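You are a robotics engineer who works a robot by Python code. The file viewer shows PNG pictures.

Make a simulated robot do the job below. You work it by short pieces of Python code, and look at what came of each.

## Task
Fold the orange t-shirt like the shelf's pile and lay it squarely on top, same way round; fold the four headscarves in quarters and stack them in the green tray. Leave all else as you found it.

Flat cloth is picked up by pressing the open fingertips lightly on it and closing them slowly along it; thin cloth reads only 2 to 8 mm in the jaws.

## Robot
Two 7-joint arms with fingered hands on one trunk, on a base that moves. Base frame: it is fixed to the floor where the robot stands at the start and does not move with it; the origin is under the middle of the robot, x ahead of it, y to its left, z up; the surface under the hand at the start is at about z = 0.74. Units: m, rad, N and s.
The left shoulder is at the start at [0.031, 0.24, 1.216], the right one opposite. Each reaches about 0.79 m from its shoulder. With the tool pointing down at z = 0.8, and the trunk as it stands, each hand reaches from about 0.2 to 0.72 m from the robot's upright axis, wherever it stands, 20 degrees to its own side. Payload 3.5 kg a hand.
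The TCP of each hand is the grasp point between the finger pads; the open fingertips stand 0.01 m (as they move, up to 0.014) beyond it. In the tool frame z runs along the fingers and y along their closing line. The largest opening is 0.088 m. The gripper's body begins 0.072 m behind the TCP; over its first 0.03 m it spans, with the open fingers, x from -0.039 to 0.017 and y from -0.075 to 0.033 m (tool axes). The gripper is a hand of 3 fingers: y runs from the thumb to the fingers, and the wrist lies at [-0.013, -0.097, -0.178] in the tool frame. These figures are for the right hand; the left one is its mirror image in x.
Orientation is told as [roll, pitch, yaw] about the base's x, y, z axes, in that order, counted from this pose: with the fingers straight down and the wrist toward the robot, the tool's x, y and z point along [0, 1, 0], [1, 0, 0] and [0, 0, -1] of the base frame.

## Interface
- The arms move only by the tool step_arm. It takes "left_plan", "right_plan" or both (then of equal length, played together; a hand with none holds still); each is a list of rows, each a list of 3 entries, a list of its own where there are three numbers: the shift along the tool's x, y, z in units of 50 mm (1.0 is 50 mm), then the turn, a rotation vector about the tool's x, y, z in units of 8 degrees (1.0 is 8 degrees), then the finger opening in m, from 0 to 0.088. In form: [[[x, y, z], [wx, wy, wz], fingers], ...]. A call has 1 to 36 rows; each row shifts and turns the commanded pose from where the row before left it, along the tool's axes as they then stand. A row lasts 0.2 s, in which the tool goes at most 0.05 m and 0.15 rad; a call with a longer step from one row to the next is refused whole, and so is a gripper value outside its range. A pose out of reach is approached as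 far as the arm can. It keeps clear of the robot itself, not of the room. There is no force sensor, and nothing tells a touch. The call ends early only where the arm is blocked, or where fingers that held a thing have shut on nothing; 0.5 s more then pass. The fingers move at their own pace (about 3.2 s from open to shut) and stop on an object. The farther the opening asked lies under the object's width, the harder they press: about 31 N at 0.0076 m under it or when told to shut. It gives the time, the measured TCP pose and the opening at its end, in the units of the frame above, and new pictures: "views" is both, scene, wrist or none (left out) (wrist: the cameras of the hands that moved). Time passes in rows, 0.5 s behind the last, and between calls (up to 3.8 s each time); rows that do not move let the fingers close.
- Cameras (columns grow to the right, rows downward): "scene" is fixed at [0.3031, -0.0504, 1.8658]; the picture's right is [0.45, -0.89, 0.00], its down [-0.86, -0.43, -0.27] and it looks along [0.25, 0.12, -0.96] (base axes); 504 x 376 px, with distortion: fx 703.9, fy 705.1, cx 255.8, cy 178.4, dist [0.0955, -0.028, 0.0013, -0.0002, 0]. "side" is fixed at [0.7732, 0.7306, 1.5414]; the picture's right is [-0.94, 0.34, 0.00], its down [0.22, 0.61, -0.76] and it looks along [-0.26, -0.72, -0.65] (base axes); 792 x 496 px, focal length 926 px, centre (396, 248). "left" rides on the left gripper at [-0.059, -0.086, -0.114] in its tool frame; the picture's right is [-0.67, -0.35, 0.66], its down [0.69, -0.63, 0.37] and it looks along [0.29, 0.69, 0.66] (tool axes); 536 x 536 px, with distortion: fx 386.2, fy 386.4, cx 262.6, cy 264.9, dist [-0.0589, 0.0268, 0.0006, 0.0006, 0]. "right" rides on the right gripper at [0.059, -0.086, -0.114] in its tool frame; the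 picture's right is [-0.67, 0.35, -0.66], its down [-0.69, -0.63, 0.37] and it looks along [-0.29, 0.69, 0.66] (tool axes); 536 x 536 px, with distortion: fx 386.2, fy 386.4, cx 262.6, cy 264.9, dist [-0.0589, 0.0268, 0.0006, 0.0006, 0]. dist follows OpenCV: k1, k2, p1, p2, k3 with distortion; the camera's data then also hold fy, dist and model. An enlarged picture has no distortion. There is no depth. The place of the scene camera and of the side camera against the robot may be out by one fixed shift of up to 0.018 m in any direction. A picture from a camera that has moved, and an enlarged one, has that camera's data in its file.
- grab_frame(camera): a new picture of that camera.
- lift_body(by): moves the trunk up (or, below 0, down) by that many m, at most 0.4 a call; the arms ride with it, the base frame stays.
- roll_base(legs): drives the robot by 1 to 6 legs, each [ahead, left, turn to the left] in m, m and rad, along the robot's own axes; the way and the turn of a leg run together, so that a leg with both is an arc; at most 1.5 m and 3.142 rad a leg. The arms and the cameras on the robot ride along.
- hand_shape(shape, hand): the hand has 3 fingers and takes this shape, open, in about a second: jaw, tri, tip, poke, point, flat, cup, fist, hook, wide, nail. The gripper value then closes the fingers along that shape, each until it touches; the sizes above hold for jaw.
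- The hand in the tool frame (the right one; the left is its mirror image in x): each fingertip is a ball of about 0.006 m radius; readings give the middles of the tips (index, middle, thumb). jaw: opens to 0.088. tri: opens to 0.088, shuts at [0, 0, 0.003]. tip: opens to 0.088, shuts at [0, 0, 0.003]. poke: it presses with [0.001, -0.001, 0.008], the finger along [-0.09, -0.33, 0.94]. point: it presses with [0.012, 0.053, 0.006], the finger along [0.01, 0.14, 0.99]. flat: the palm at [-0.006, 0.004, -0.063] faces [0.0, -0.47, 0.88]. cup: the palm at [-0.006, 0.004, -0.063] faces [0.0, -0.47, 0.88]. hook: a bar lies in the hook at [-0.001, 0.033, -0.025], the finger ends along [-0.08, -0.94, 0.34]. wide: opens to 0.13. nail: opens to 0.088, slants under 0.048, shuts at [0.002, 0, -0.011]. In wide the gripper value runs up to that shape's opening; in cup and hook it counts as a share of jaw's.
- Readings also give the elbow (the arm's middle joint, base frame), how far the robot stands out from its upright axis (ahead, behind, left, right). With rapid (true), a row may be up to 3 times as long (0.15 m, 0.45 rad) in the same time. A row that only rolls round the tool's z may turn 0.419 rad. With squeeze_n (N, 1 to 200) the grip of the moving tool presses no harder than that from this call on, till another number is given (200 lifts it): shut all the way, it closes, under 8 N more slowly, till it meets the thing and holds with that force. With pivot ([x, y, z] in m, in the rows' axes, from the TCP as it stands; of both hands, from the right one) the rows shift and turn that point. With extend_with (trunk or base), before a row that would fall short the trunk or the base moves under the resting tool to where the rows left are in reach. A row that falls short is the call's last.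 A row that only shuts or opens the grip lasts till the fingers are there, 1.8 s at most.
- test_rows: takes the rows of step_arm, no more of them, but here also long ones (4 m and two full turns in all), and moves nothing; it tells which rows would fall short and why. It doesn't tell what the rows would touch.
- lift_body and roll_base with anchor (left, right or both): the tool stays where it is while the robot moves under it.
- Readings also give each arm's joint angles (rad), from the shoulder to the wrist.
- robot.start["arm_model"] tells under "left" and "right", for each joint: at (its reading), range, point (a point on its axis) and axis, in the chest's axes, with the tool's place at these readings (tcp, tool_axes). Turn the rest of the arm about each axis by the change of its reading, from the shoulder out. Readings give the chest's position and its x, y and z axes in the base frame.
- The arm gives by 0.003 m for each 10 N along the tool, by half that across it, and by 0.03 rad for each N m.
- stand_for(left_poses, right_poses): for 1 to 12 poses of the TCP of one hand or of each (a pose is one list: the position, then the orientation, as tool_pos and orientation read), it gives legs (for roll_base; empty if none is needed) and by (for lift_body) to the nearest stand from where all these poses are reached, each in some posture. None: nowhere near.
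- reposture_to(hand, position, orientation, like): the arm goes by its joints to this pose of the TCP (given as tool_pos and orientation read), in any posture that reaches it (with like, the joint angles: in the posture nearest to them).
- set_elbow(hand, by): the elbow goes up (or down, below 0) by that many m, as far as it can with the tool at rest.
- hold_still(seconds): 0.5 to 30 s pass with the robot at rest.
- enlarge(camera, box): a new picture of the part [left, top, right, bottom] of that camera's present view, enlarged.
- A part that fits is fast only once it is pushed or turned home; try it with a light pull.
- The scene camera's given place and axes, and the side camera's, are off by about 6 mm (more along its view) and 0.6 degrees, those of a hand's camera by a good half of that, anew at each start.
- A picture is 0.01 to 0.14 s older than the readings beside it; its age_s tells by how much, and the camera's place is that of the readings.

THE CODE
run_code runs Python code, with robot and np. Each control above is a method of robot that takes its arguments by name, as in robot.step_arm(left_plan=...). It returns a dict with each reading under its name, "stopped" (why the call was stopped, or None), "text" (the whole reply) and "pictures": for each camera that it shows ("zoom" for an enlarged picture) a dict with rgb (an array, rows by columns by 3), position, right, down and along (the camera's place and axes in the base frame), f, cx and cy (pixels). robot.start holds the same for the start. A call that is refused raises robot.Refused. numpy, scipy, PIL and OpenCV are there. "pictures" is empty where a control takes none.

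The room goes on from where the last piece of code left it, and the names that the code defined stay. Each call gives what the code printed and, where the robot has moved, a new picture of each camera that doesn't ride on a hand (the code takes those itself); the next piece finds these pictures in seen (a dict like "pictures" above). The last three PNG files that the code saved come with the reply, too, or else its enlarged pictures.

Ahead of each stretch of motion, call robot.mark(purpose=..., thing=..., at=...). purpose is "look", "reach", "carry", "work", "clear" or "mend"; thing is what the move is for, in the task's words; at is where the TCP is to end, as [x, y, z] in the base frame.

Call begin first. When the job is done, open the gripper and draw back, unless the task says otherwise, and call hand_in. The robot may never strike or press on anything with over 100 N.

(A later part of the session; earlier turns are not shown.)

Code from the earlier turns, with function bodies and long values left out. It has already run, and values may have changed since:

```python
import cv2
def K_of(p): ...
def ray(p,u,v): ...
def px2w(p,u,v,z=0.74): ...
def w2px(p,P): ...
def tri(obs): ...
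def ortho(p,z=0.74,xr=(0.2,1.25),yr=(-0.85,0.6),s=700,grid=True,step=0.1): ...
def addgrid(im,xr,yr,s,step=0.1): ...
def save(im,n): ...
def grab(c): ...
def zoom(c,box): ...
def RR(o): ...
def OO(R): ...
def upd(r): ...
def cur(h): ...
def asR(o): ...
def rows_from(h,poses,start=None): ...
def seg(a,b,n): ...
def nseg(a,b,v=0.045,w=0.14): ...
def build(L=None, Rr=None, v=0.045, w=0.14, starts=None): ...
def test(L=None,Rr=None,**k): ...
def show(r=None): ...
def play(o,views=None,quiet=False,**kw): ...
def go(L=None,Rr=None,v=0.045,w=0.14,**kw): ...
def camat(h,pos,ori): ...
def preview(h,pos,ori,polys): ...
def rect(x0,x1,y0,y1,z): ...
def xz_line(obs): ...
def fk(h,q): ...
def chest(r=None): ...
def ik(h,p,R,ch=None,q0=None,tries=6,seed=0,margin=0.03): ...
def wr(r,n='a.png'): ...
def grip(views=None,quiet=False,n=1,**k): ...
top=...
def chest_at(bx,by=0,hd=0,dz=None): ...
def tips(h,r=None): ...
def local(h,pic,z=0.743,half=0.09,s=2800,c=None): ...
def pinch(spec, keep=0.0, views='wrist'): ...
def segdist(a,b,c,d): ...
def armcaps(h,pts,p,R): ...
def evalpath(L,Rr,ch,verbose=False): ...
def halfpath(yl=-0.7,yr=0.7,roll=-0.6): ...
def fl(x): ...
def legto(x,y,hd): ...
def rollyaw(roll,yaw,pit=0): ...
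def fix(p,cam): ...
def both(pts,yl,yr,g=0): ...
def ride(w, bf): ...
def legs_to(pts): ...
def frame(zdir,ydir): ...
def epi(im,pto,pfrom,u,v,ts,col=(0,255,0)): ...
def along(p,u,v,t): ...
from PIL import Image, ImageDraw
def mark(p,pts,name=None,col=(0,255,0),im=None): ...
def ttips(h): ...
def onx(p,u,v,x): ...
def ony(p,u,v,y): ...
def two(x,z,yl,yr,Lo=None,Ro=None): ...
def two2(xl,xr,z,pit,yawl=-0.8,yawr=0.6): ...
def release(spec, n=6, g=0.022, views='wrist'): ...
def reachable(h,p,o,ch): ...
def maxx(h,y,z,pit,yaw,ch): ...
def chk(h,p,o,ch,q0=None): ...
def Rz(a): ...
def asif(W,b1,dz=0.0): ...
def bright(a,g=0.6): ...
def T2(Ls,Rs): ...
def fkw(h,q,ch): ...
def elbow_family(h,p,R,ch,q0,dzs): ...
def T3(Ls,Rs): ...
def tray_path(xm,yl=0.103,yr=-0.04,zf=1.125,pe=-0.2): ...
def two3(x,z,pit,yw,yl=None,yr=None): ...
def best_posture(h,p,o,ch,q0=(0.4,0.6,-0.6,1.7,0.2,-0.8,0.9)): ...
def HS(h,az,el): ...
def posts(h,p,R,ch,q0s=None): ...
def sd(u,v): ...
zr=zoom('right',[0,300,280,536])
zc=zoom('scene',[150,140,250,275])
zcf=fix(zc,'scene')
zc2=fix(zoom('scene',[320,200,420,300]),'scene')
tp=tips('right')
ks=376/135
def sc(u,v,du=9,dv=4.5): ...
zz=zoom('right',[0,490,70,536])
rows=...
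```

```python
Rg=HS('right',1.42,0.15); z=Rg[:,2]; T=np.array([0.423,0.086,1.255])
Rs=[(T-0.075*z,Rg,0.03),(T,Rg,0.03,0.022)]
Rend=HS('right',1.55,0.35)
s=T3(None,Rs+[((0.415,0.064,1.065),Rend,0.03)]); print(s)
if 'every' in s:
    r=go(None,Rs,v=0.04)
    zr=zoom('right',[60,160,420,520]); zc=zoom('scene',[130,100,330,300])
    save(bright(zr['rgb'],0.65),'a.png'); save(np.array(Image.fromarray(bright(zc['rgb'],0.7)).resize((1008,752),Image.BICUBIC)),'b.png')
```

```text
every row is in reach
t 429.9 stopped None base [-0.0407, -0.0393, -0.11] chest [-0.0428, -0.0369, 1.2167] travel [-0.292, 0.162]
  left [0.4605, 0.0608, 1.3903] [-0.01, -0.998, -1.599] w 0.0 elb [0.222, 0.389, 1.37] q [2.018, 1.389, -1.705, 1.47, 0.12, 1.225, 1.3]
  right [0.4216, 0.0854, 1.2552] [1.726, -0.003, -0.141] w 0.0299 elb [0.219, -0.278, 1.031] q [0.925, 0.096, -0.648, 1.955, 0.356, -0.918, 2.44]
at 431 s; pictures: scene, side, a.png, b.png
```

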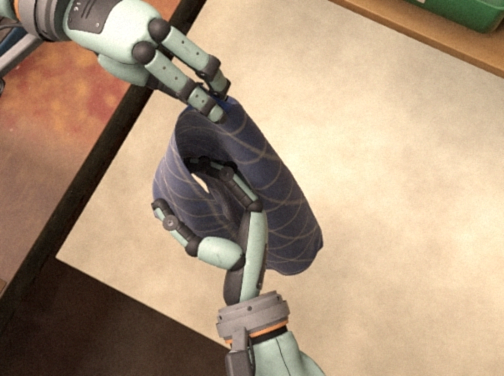

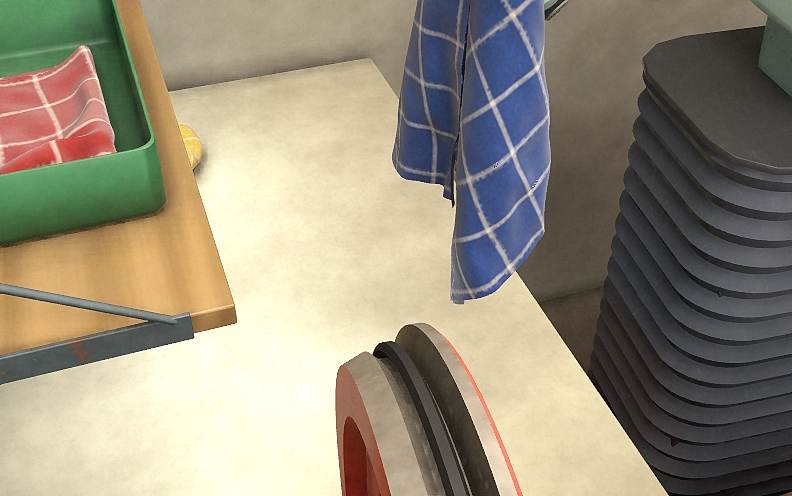

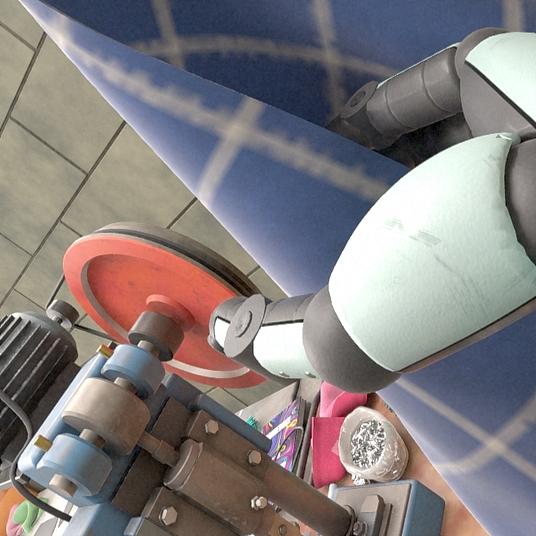

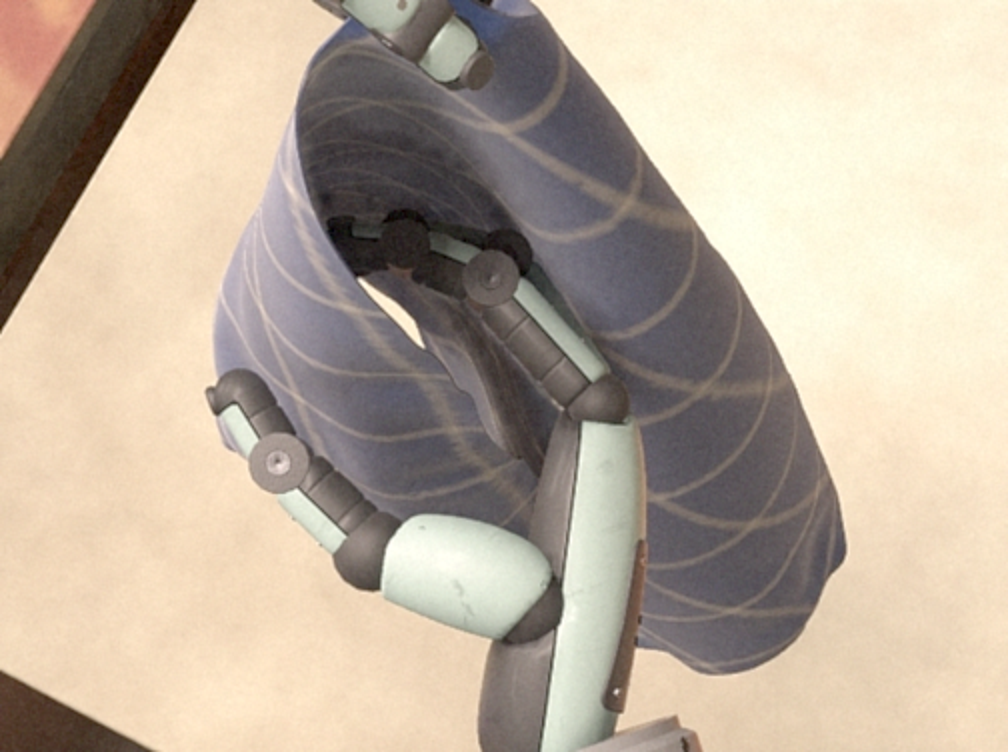

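```python
Rs=[((0.416,0.08,1.19),HS('right',1.5,0.2),0.03),((0.411,0.071,1.12),HS('right',1.55,0.3),0.03),((0.408,0.066,1.072),Rend,0.03)]
r=go(None,Rs,v=0.022)
```

```text
t 437.8 stopped None base [-0.0407, -0.0393, -0.11] chest [-0.0432, -0.0368, 1.2165] travel [-0.292, 0.162]
  left [0.4603, 0.0614, 1.3904] [-0.009, -0.998, -1.6] w 0.0 elb [0.222, 0.389, 1.369] q [2.018, 1.389, -1.705, 1.466, 0.12, 1.229, 1.3]
  right [0.4071, 0.066, 1.0717] [1.92, 0.0, -0.024] w 0.0299 elb [0.113, -0.304, 0.948] q [0.496, 0.134, -0.782, 1.686, 0.035, -0.002, 2.155]
at 438 s; pictures: scene, side
```

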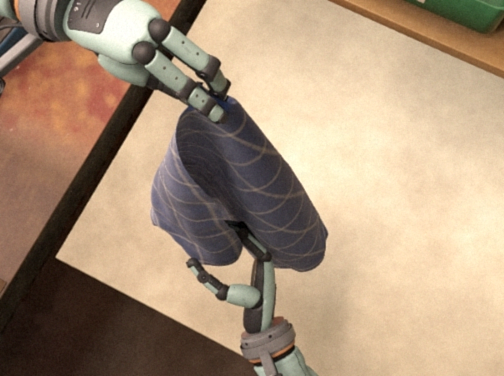

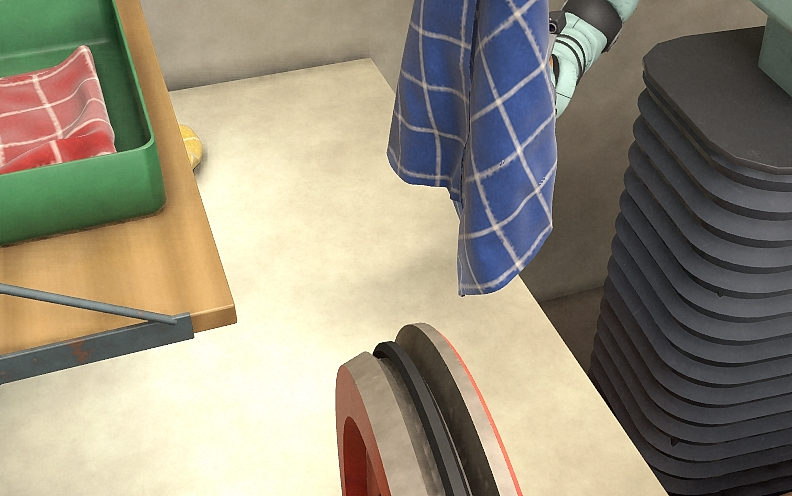

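```python
zr=zoom('right',[60,160,420,520]); zc=zoom('scene',[150,160,290,300])
save(bright(zr['rgb'],0.65),'a.png'); save(np.array(Image.fromarray(bright(zc['rgb'],0.7)).resize((1008,752),Image.BICUBIC)),'b.png')
```

```text
at 438 s; pictures: a.png, b.png
```

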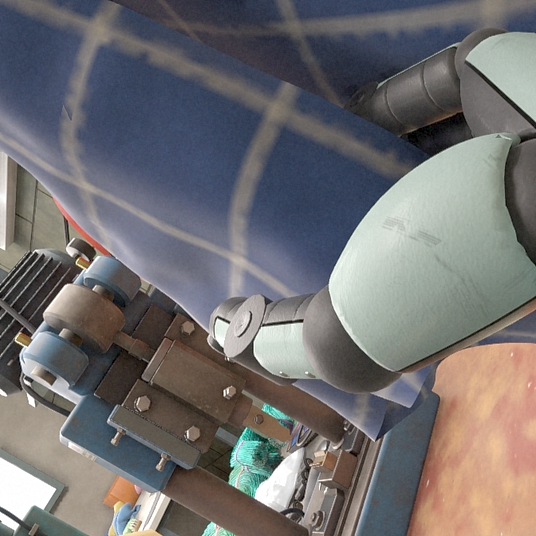

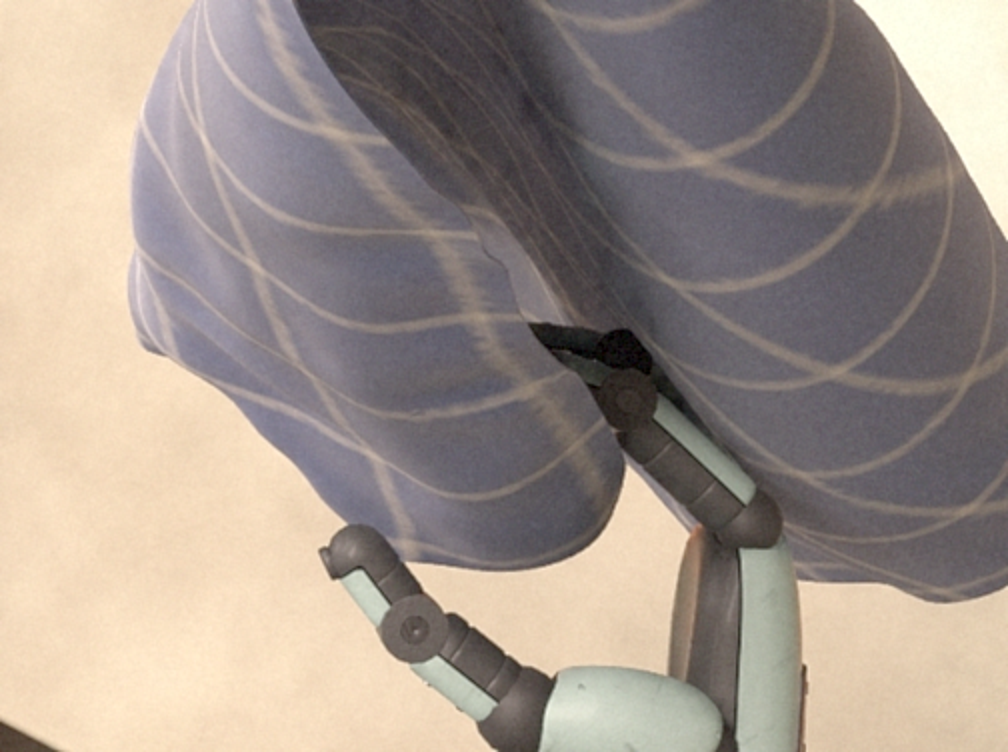

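```python
r=go(None,[((0.409,0.061,1.061),Rend,0.028)],v=0.012)
r=grip(right=0.0,n=2); print(ttips('right'),np.linalg.norm(cur('left')[0]-cur('right')[0]))
zr=zoom('right',[60,160,420,520]); zc=zoom('scene',[150,160,290,300])
save(bright(zr['rgb'],0.65),'a.png'); save(bright(zc['rgb'],0.7),'b.png')
```

```text
t 438.5 stopped None base [-0.0407, -0.0393, -0.11] chest [-0.0431, -0.037, 1.2165] travel [-0.292, 0.162]
  left [0.4604, 0.0611, 1.3903] [-0.009, -0.998, -1.6] w 0.0 elb [0.222, 0.389, 1.369] q [2.018, 1.389, -1.705, 1.466, 0.12, 1.229, 1.3]
  right [0.409, 0.0606, 1.0613] [1.92, 0.002, -0.024] w 0.0291 elb [0.111, -0.308, 0.947] q [0.489, 0.148, -0.784, 1.663, 0.031, 0.04, 2.145]
t 441.1 stopped None base [-0.0407, -0.0393, -0.11] chest [-0.0433, -0.0367, 1.2165] travel [-0.292, 0.162]
  left [0.4603, 0.0615, 1.3903] [-0.009, -0.998, -1.6] w 0.0 elb [0.222, 0.389, 1.369] q [2.018, 1.389, -1.705, 1.466, 0.12, 1.229, 1.299]
  right [0.4089, 0.061, 1.0615] [1.918, 0.0, -0.024] w 0.0 elb [0.112, -0.308, 0.947] q [0.489, 0.147, -0.784, 1.663, 0.031, 0.038, 2.143]
[[ 0.0052  0.001   0.0033]
 [-0.0094 -0.0006  0.0039]
 [-0.001  -0.0025  0.0031]] 0.3327937048683463
at 442 s; pictures: scene, side, a.png, b.png
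```

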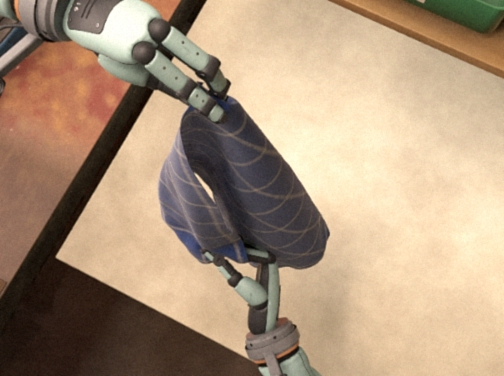

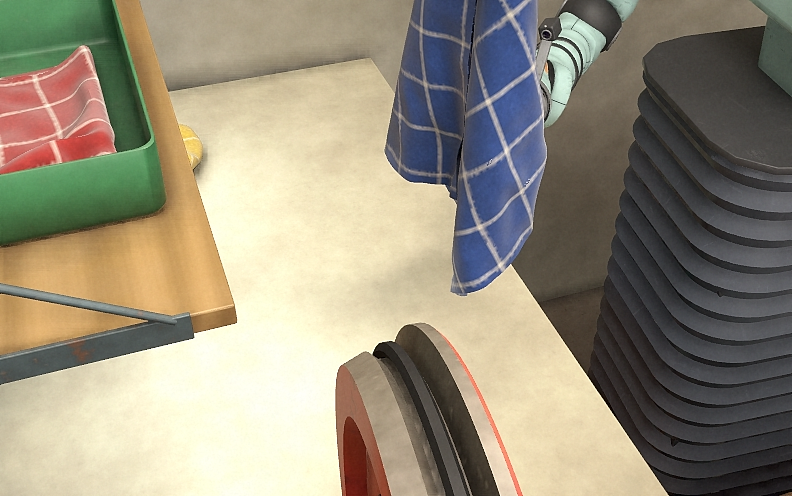

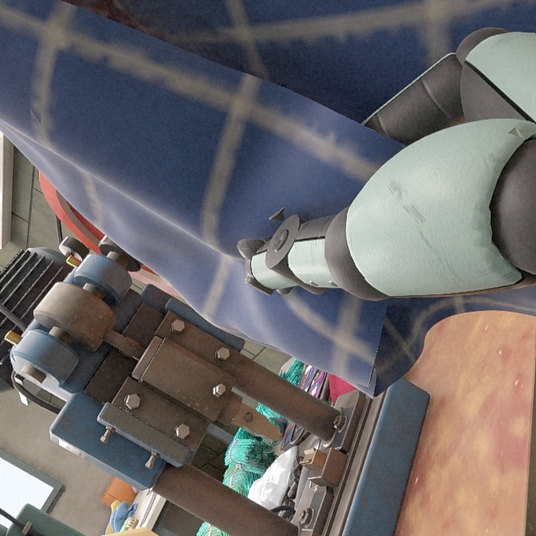

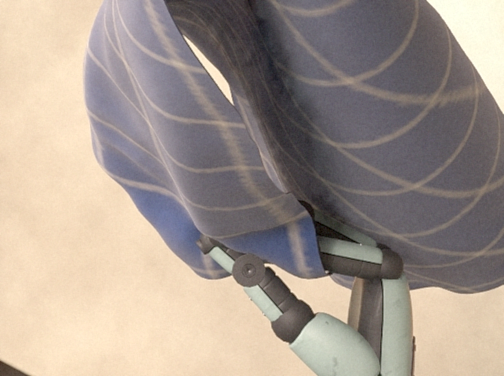

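```python
LoF=asR((0,-1.0,-0.75)); RoF=asR((0,-1.0,0.65))
Rm=frame((0.45,0.88,-0.1),(0.7,-0.2,0.7))
Ls=[((0.43,0.12,1.30),asR((0,-1.0,-1.2)),0.0),((0.395,0.135,1.17),LoF,0.0)]
Rs=[((0.39,-0.10,1.09),Rm,0.0),((0.395,-0.20,1.17),RoF,0.0)]
s=T3(Ls,Rs); print(s)
if 'every' in s:
    robot.mark(purpose='work',thing='blue headscarf: spread it between the hands',at=[0.395,-0.20,1.17])
    r=go(Ls,Rs,v=0.03,w=0.13,views='wrist')
    print(ttips('left'),ttips('right'))
    save(np.hstack([bright(r['pictures']['left']['rgb'],0.8),bright(r['pictures']['right']['rgb'],0.8)]),'a.png')
```

```text
every row is in reach
t 447.3 stopped None base [-0.0407, -0.0393, -0.11] chest [-0.0443, -0.0378, 1.2166] travel [-0.292, 0.162]
  left [0.396, 0.1348, 1.1706] [0.007, -0.997, -0.752] w 0.0 elb [0.085, 0.477, 1.313] q [1.606, 1.941, -1.897, 2.51, 1.733, 0.649, -0.553]
  right [0.396, -0.2005, 1.1685] [0.01, -1.005, 0.644] w 0.0 elb [0.072, -0.566, 1.172] q [0.696, 1.332, -0.674, 2.393, -0.122, -0.45, 1.744]
[[-0.0065  0.004   0.0036]
 [ 0.0085 -0.0051 -0.0003]
 [-0.0022 -0.0006  0.0006]] [[ 0.006   0.0002  0.0031]
 [-0.01    0.0008  0.0041]
 [-0.0009  0.0002  0.0038]]
at 448 s; pictures: scene, side, a.png
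```

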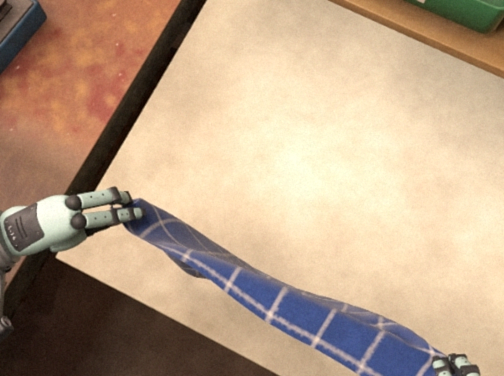

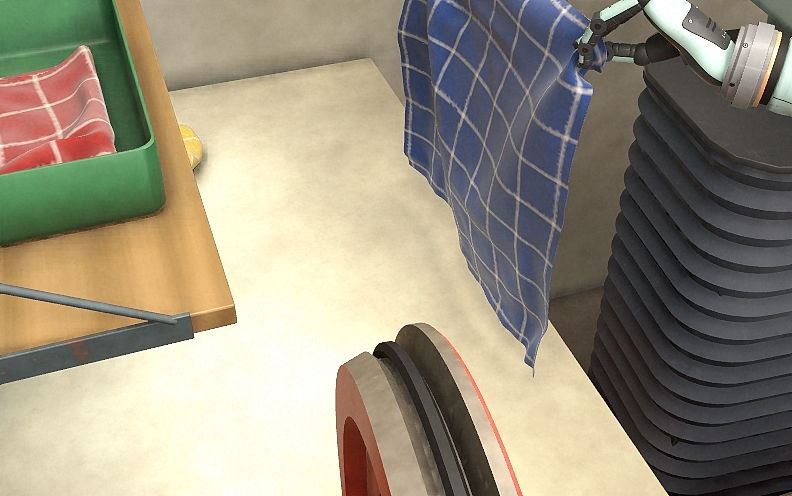

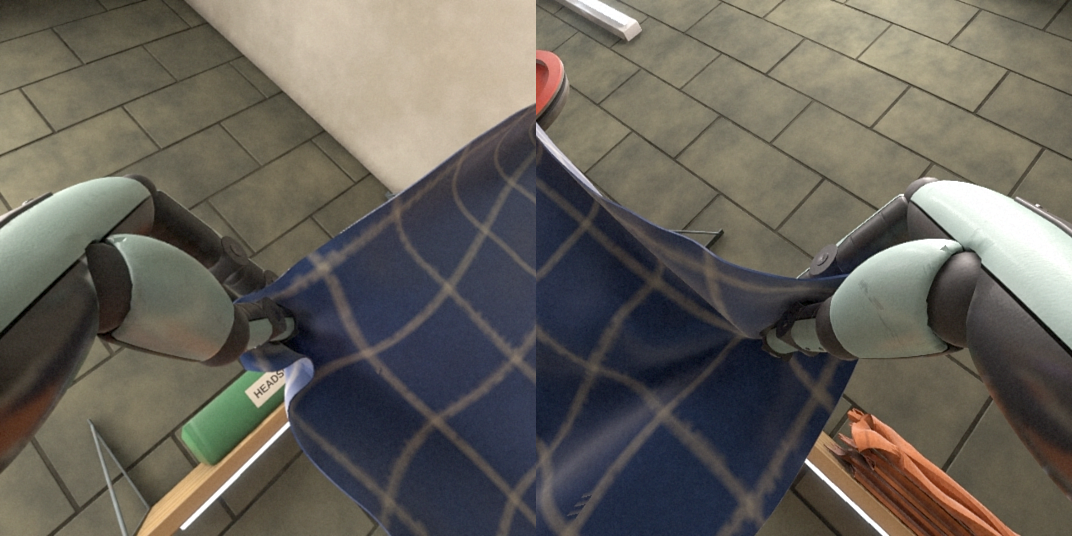

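```python
zs=zoom('side',[370,0,680,400]); pc=grab('scene'); pcf=fix(pc,'scene'); zsf=fix(zs,'side')
save(zs['rgb'],'a.png'); save(np.array(Image.fromarray(pc['rgb']).resize((1008,752),Image.BICUBIC)),'b.png')
pl=grab('left'); pr=grab('right'); save(np.hstack([bright(pl['rgb'],0.7),bright(pr['rgb'],0.7)]),'c.png')
print([np.round(px2w(pcf,u-9,v-3,1.17),3) for u,v in [(187,255),(228,286),(270,313),(316,339),(361,362)]])
```

```text
[array([0.377, 0.066, 1.17 ]), array([0.368, 0.015, 1.17 ]), array([ 0.363, -0.033,  1.17 ]), array([ 0.361, -0.084,  1.17 ]), array([ 0.362, -0.131,  1.17 ])]
at 449 s; pictures: a.png, b.png, c.png
```

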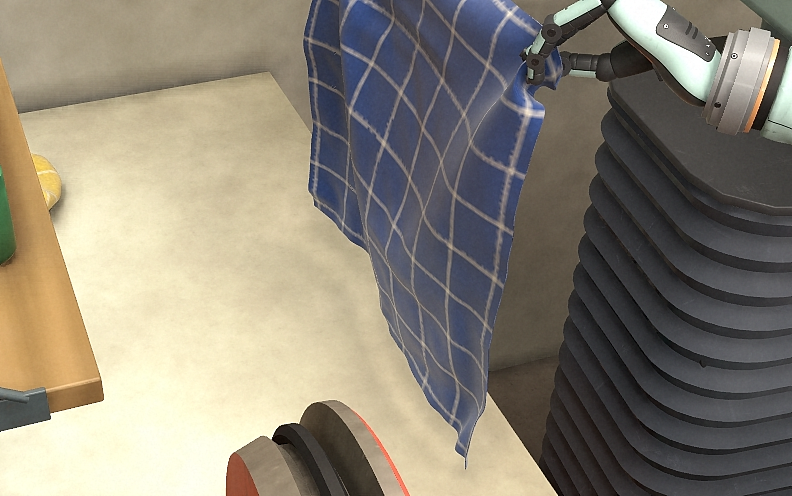

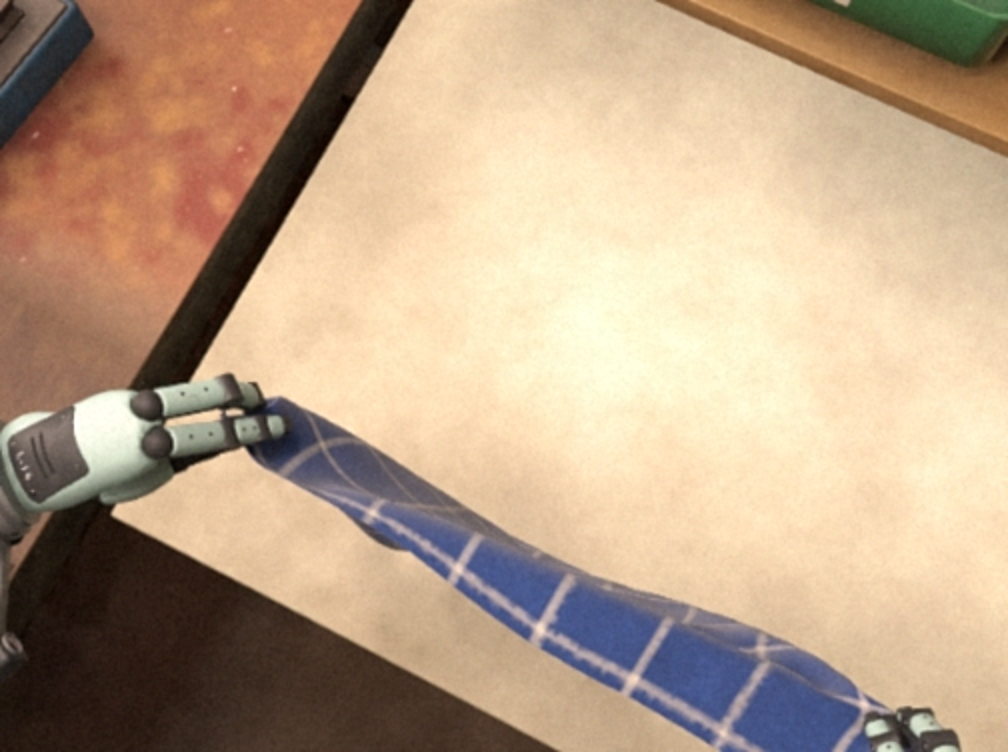

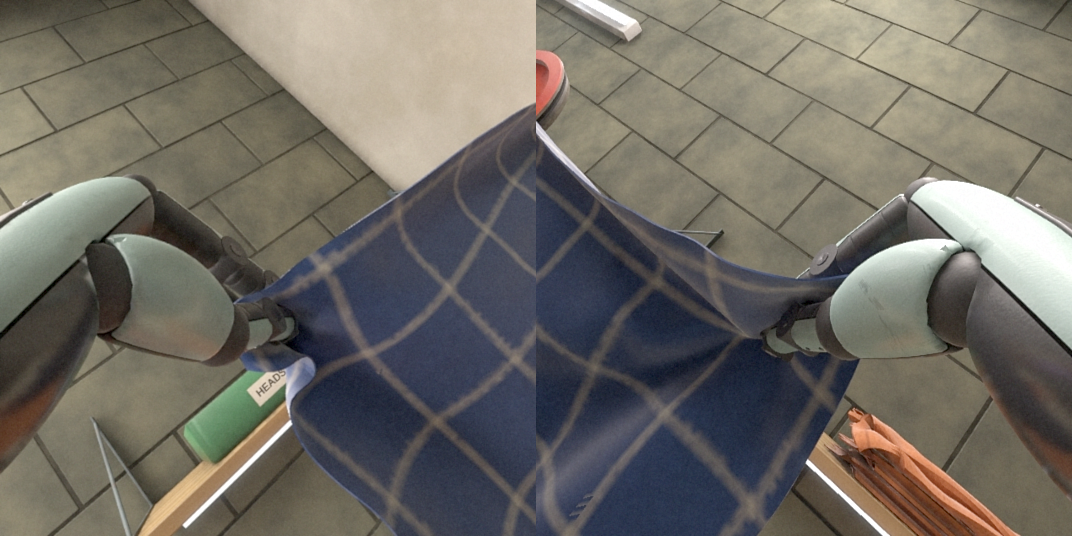

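```python
yl,yr=0.142,-0.206
def twoB(x,z,pit=-1.0,yawl=-0.75,yawr=0.62,dzr=-0.022,dxr=0.0): return ((x,yl,z),(0,pit,yawl),0.0),((x+dxr,yr,z+dzr),(0,pit,yawr),0.0)
W=[twoB(0.43,1.125),twoB(0.53,1.025),twoB(0.645,0.93)]
Ls=[w[0] for w in W]; Rs=[w[1] for w in W]
s=T3(Ls,Rs); print(s)
if 'every' in s:
    robot.mark(purpose='work',thing='blue headscarf: lay its lower half flat',at=[0.645,yr,0.91])
    r=go(Ls,Rs,v=0.033,views='wrist')
    top('a.png',0.744,(0.3,0.75),(-0.32,0.23),1600)
    save(np.hstack([bright(r['pictures']['left']['rgb'],0.8),bright(r['pictures']['right']['rgb'],0.8)]),'b.png')
```

```text
every row is in reach
t 452.0 stopped None base [-0.0407, -0.0393, -0.11] chest [-0.0407, -0.0371, 1.2163] travel [-0.292, 0.162]
  left [0.6467, 0.1415, 0.9298] [-0.002, -1.004, -0.751] w 0.0 elb [0.303, 0.319, 1.151] q [1.237, 0.84, -2.042, 0.934, 1.199, 1.189, 0.042]
  right [0.646, -0.2058, 0.9069] [-0.005, -0.998, 0.63] w 0.0 elb [0.224, -0.327, 1.044] q [0.929, 0.237, -0.349, 0.44, -0.698, 0.841, 0.712]
at 452 s; pictures: scene, side, a.png, b.png
```

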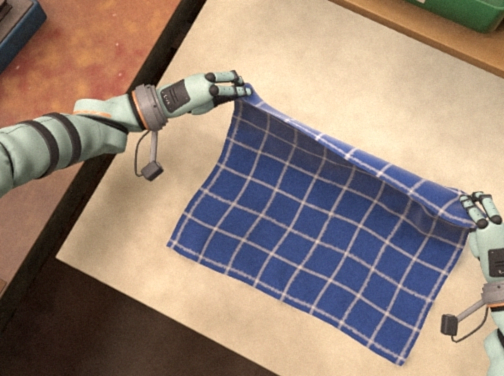

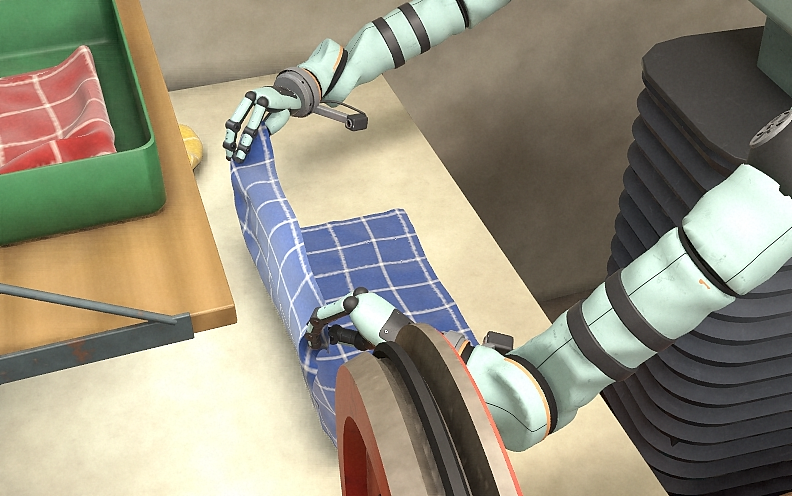

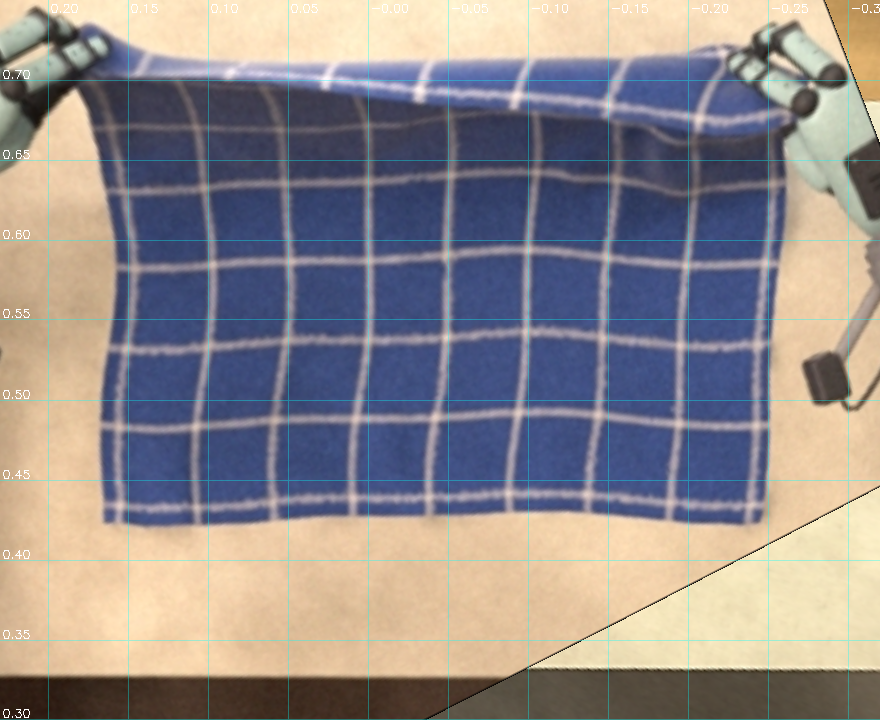

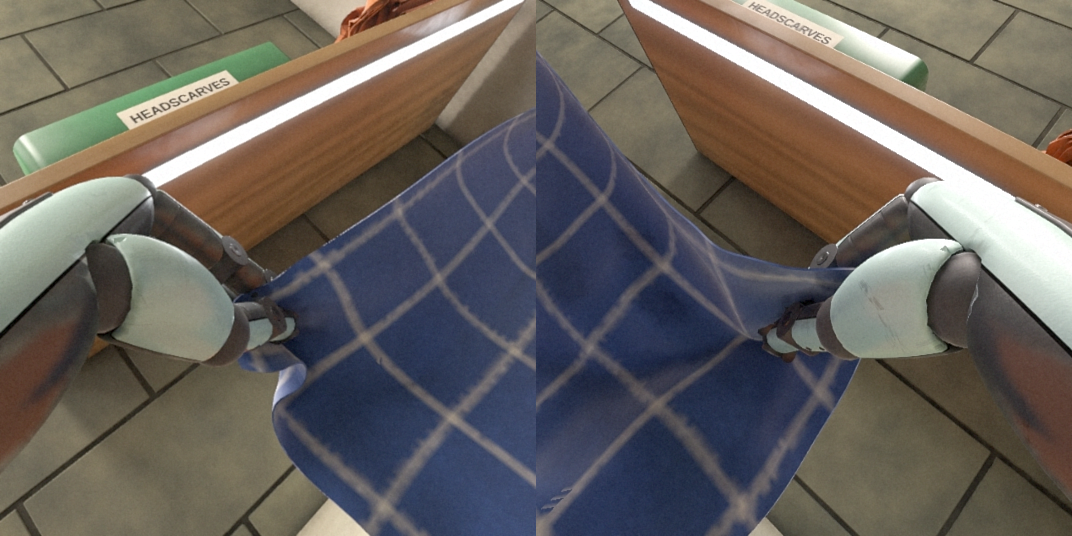

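```python
def pB(h_,pit,cl=0.463,cr=0.485): return ((cl+h_,0.143,0.745+h_),(0,pit,-0.75),0.0),((cr+max(h_-0.022*min(1,h_/0.18),0.02),-0.207,0.745+max(h_-0.022*min(1,h_/0.18),0.02)),(0,pit,0.62),0.0)
W=[pB(0.10,-0.9),pB(0.045,-0.82),pB(0.022,-0.8,0.459,0.481)]
Ls=[w[0] for w in W]; Rs=[w[1] for w in W]; print([np.round(w[0],3) for w in Ls],[np.round(w[0],3) for w in Rs])
s=T3(Ls,Rs); print(s)
if 'every' in s:
    robot.mark(purpose='work',thing='blue headscarf: fold it in half',at=[0.501,-0.207,0.765])
    r=go(Ls,Rs,v=0.026,views='wrist')
    top('a.png',0.744,(0.3,0.75),(-0.32,0.23),1600)
    save(np.hstack([bright(r['pictures']['left']['rgb'],0.8),bright(r['pictures']['right']['rgb'],0.8)]),'b.png')
```

```text
[array([0.563, 0.143, 0.845]), array([0.508, 0.143, 0.79 ]), array([0.481, 0.143, 0.767])] [array([ 0.573, -0.207,  0.833]), array([ 0.524, -0.207,  0.784]), array([ 0.501, -0.207,  0.765])]
every row is in reach
t 454.9 stopped None base [-0.0407, -0.0393, -0.11] chest [-0.0437, -0.0374, 1.2163] travel [-0.292, 0.162]
  left [0.4797, 0.1427, 0.7678] [-0.002, -0.798, -0.745] w 0.0 elb [0.257, 0.352, 1.09] q [0.956, 0.869, -2.061, 1.25, 1.267, 1.243, -0.424]
  right [0.4981, -0.2074, 0.766] [0.002, -0.801, 0.609] w 0.0 elb [0.088, -0.366, 0.948] q [0.398, 0.312, -0.433, 1.011, -0.794, 0.55, 0.857]
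at 455 s; pictures: scene, side, a.png, b.png
```

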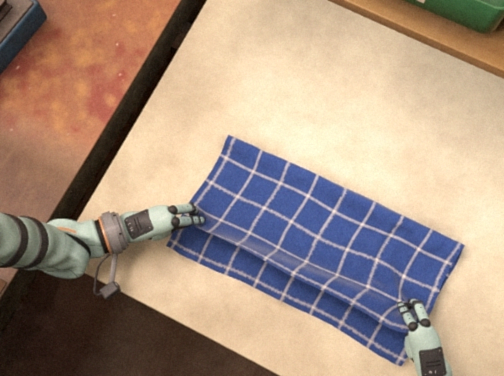

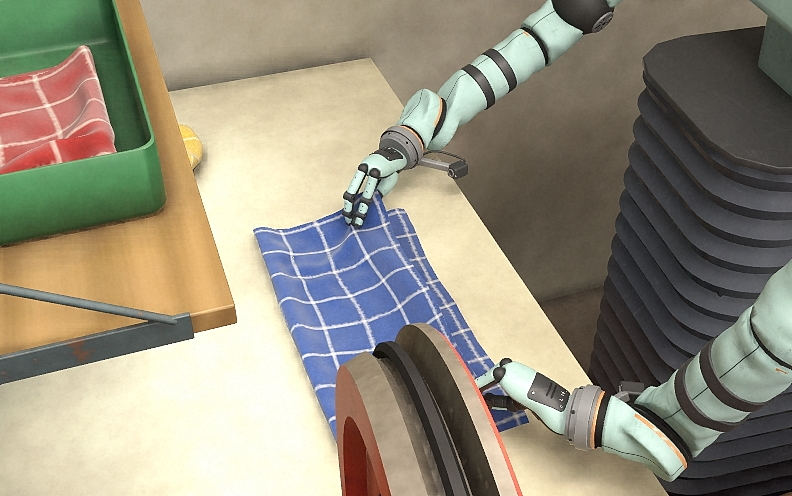

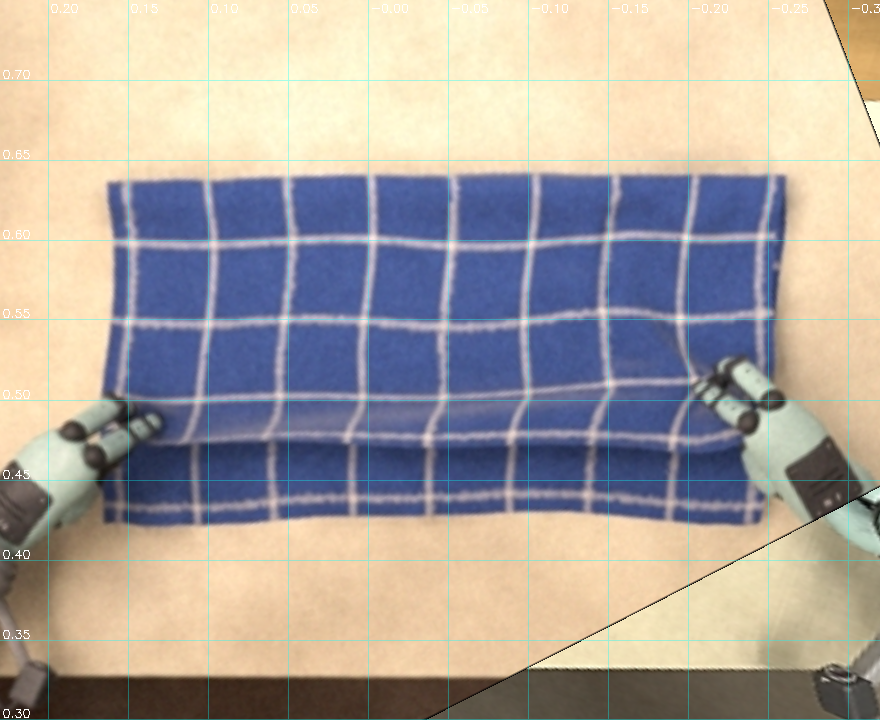

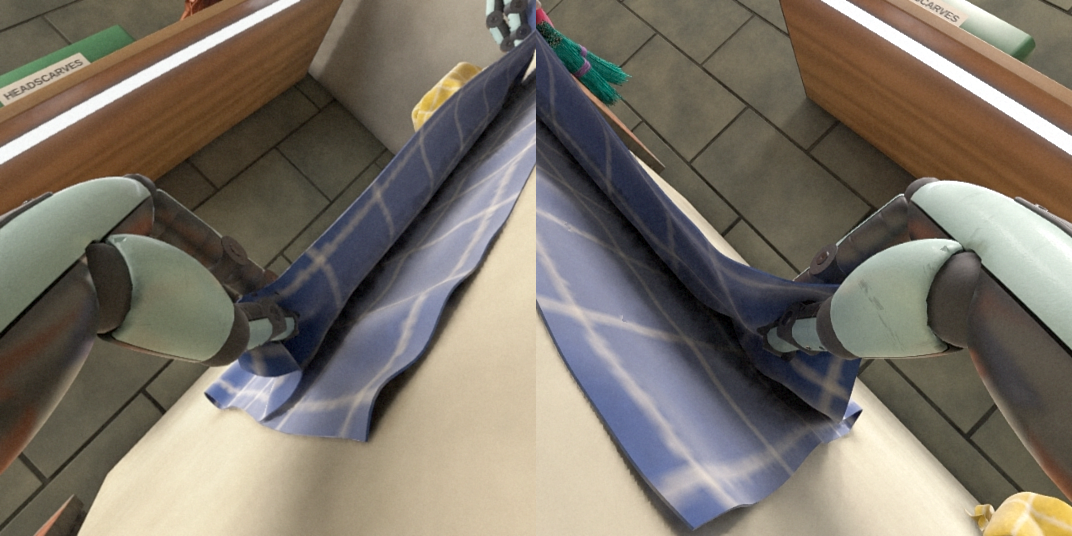

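```python
r=go([((0.467,0.143,0.766),(0,-0.8,-0.75),0.0)],[((0.483,-0.209,0.766),(0,-0.8,0.62),0.0)],v=0.008)
robot.mark(purpose='clear',thing='blue headscarf',at=[0.385,-0.25,0.82])
r=release({'left':((0.002,0,0.008),[((-0.055,0.02,0.010),None,0.022,4),((-0.085,0.03,0.055),None,0.04,2)]),
           'right':((0.002,0,0.008),[((-0.07,-0.025,0.012),None,0.022,5),((-0.095,-0.04,0.055),None,0.04,1)])})
top('a.png',0.744,(0.3,0.75),(-0.32,0.23),1600)
save(np.hstack([bright(r['pictures']['left']['rgb'],0.8),bright(r['pictures']['right']['rgb'],0.8)]),'b.png')
```

```text
t 455.8 stopped None base [-0.0407, -0.0393, -0.11] chest [-0.0435, -0.0376, 1.2162] travel [-0.292, 0.162]
  left [0.468, 0.1427, 0.7654] [-0.002, -0.796, -0.745] w 0.0 elb [0.253, 0.357, 1.089] q [0.939, 0.883, -2.051, 1.285, 1.262, 1.251, -0.463]
  right [0.4841, -0.2083, 0.7658] [-0.009, -0.799, 0.627] w 0.0 elb [0.074, -0.373, 0.945] q [0.354, 0.337, -0.445, 1.08, -0.796, 0.532, 0.871]
Traceback (most recent call last):
  File "code202", line 3, in <module>
    r=release({'left':((0.002,0,0.008),[((-0.055,0.02,0.010),None,0.022,4),((-0.085,0.03,0.055),None,0.04,2)]),
  File "code115", line 9, in release
    return play(o,views=views)
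  File "code4", line 55, in play
    r=upd(robot.step_arm(**args,**kw))
          ~~~~~~~~~~~~~~^^^^^^^^^^^^^
Refused: row 12 steps farther than a row can; nothing moved
at 456 s; pictures: scene, side
```

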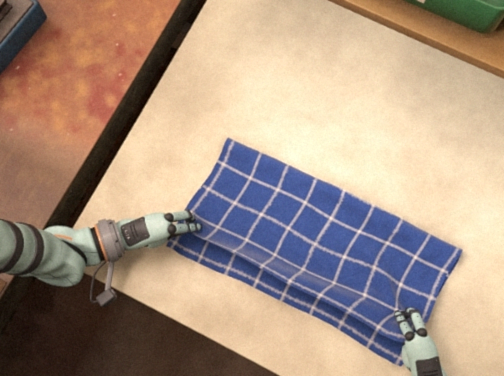

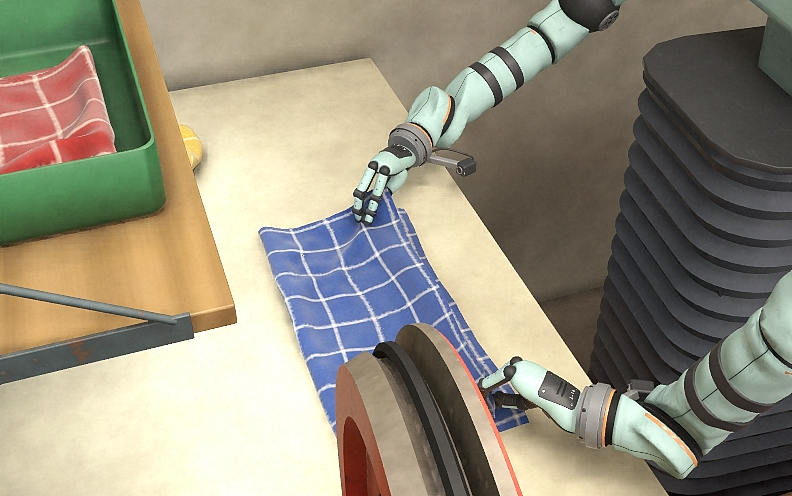

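```python
r=release({'left':((0.002,0,0.009),[((-0.055,0.02,0.011),None,0.025,5),((-0.085,0.03,0.055),None,0.04,2)]),
           'right':((0.002,0,0.009),[((-0.07,-0.025,0.012),None,0.025,5),((-0.095,-0.04,0.055),None,0.04,2)])},g=0.025,n=7)
top('a.png',0.744,(0.3,0.75),(-0.32,0.23),1600)
save(np.hstack([bright(r['pictures']['left']['rgb'],0.8),bright(r['pictures']['right']['rgb'],0.8)]),'b.png')
```

```text
t 459.7 stopped None base [-0.0407, -0.0393, -0.11] chest [-0.0444, -0.0377, 1.216] travel [-0.292, 0.162]
  left [0.3823, 0.1733, 0.8203] [0.002, -0.803, -0.752] w 0.0388 elb [0.215, 0.423, 1.14] q [0.913, 1.187, -2.061, 1.74, 1.182, 1.304, -0.7]
  right [0.3897, -0.2506, 0.8216] [-0.002, -0.798, 0.621] w 0.0359 elb [-0.025, -0.454, 0.966] q [0.066, 0.651, -0.485, 1.653, -0.738, 0.325, 1.101]
at 460 s; pictures: scene, side, a.png, b.png
```

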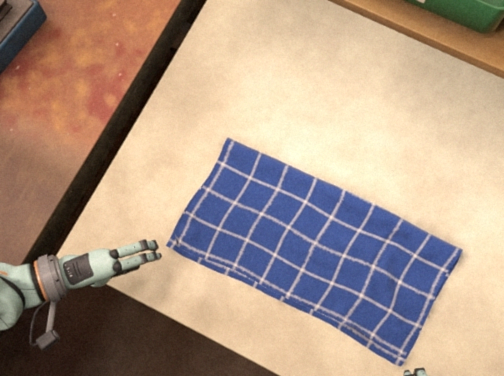

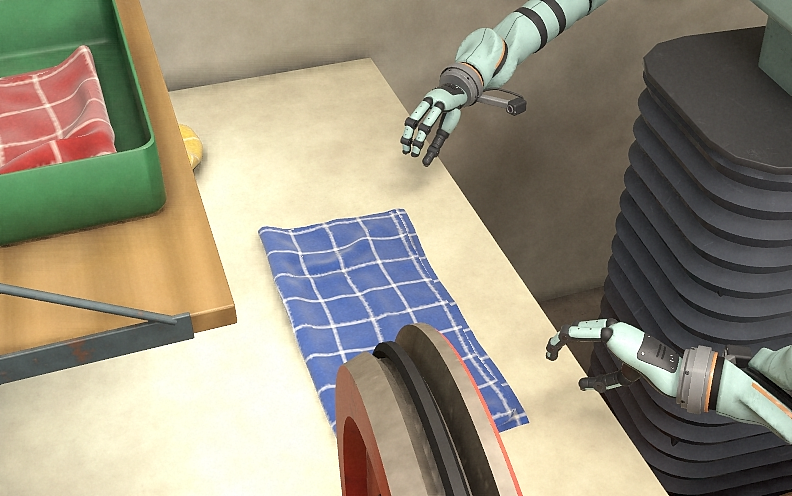

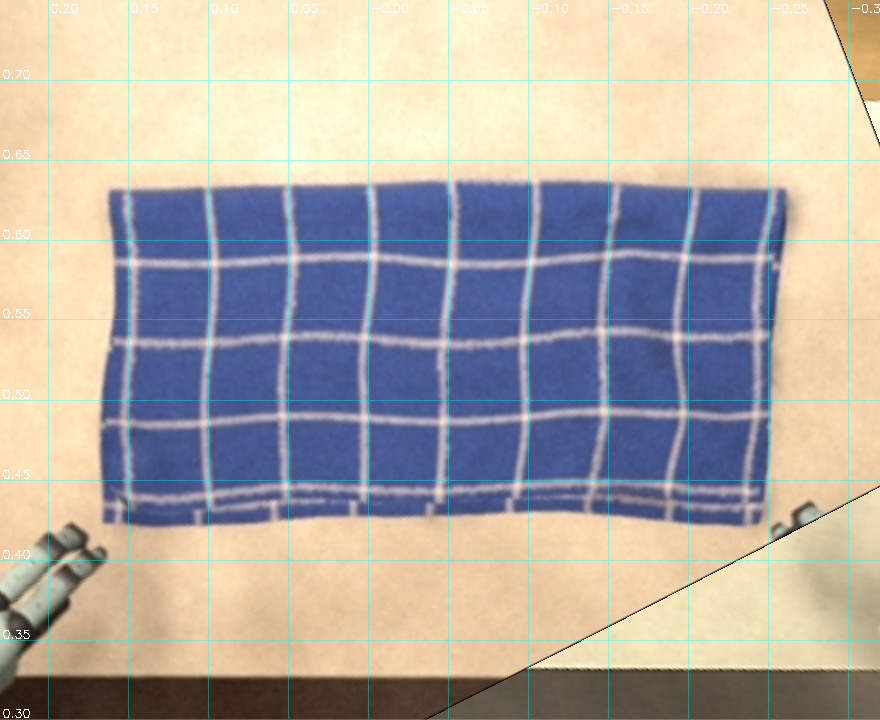

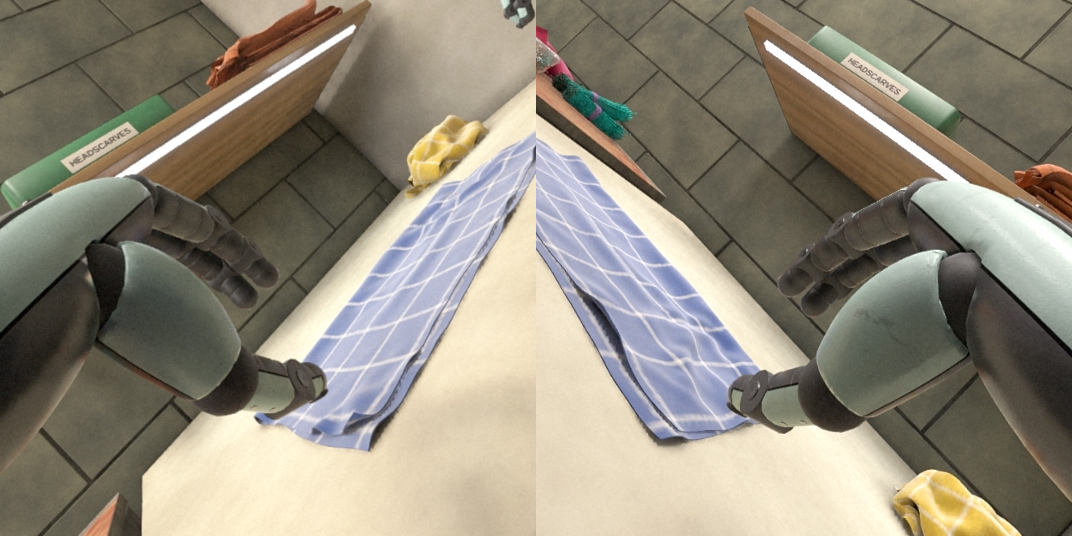

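```python
show()
sc,sd=top('c.png',0.744,(0.3,1.0),(-0.7,0.35),900)
save(cv2.resize(sc['rgb'],None,fx=2,fy=2,interpolation=cv2.INTER_CUBIC),'a.png')
save(sd['rgb'],'b.png')
```

```text
t 459.7 stopped None base [-0.0407, -0.0393, -0.11] chest [-0.0444, -0.0377, 1.216] travel [-0.292, 0.162]
  left [0.3823, 0.1733, 0.8203] [0.002, -0.803, -0.752] w 0.0388 elb [0.215, 0.423, 1.14] q [0.913, 1.187, -2.061, 1.74, 1.182, 1.304, -0.7]
  right [0.3897, -0.2506, 0.8216] [-0.002, -0.798, 0.621] w 0.0359 elb [-0.025, -0.454, 0.966] q [0.066, 0.651, -0.485, 1.653, -0.738, 0.325, 1.101]
at 460 s; pictures: c.png, a.png, b.png
```

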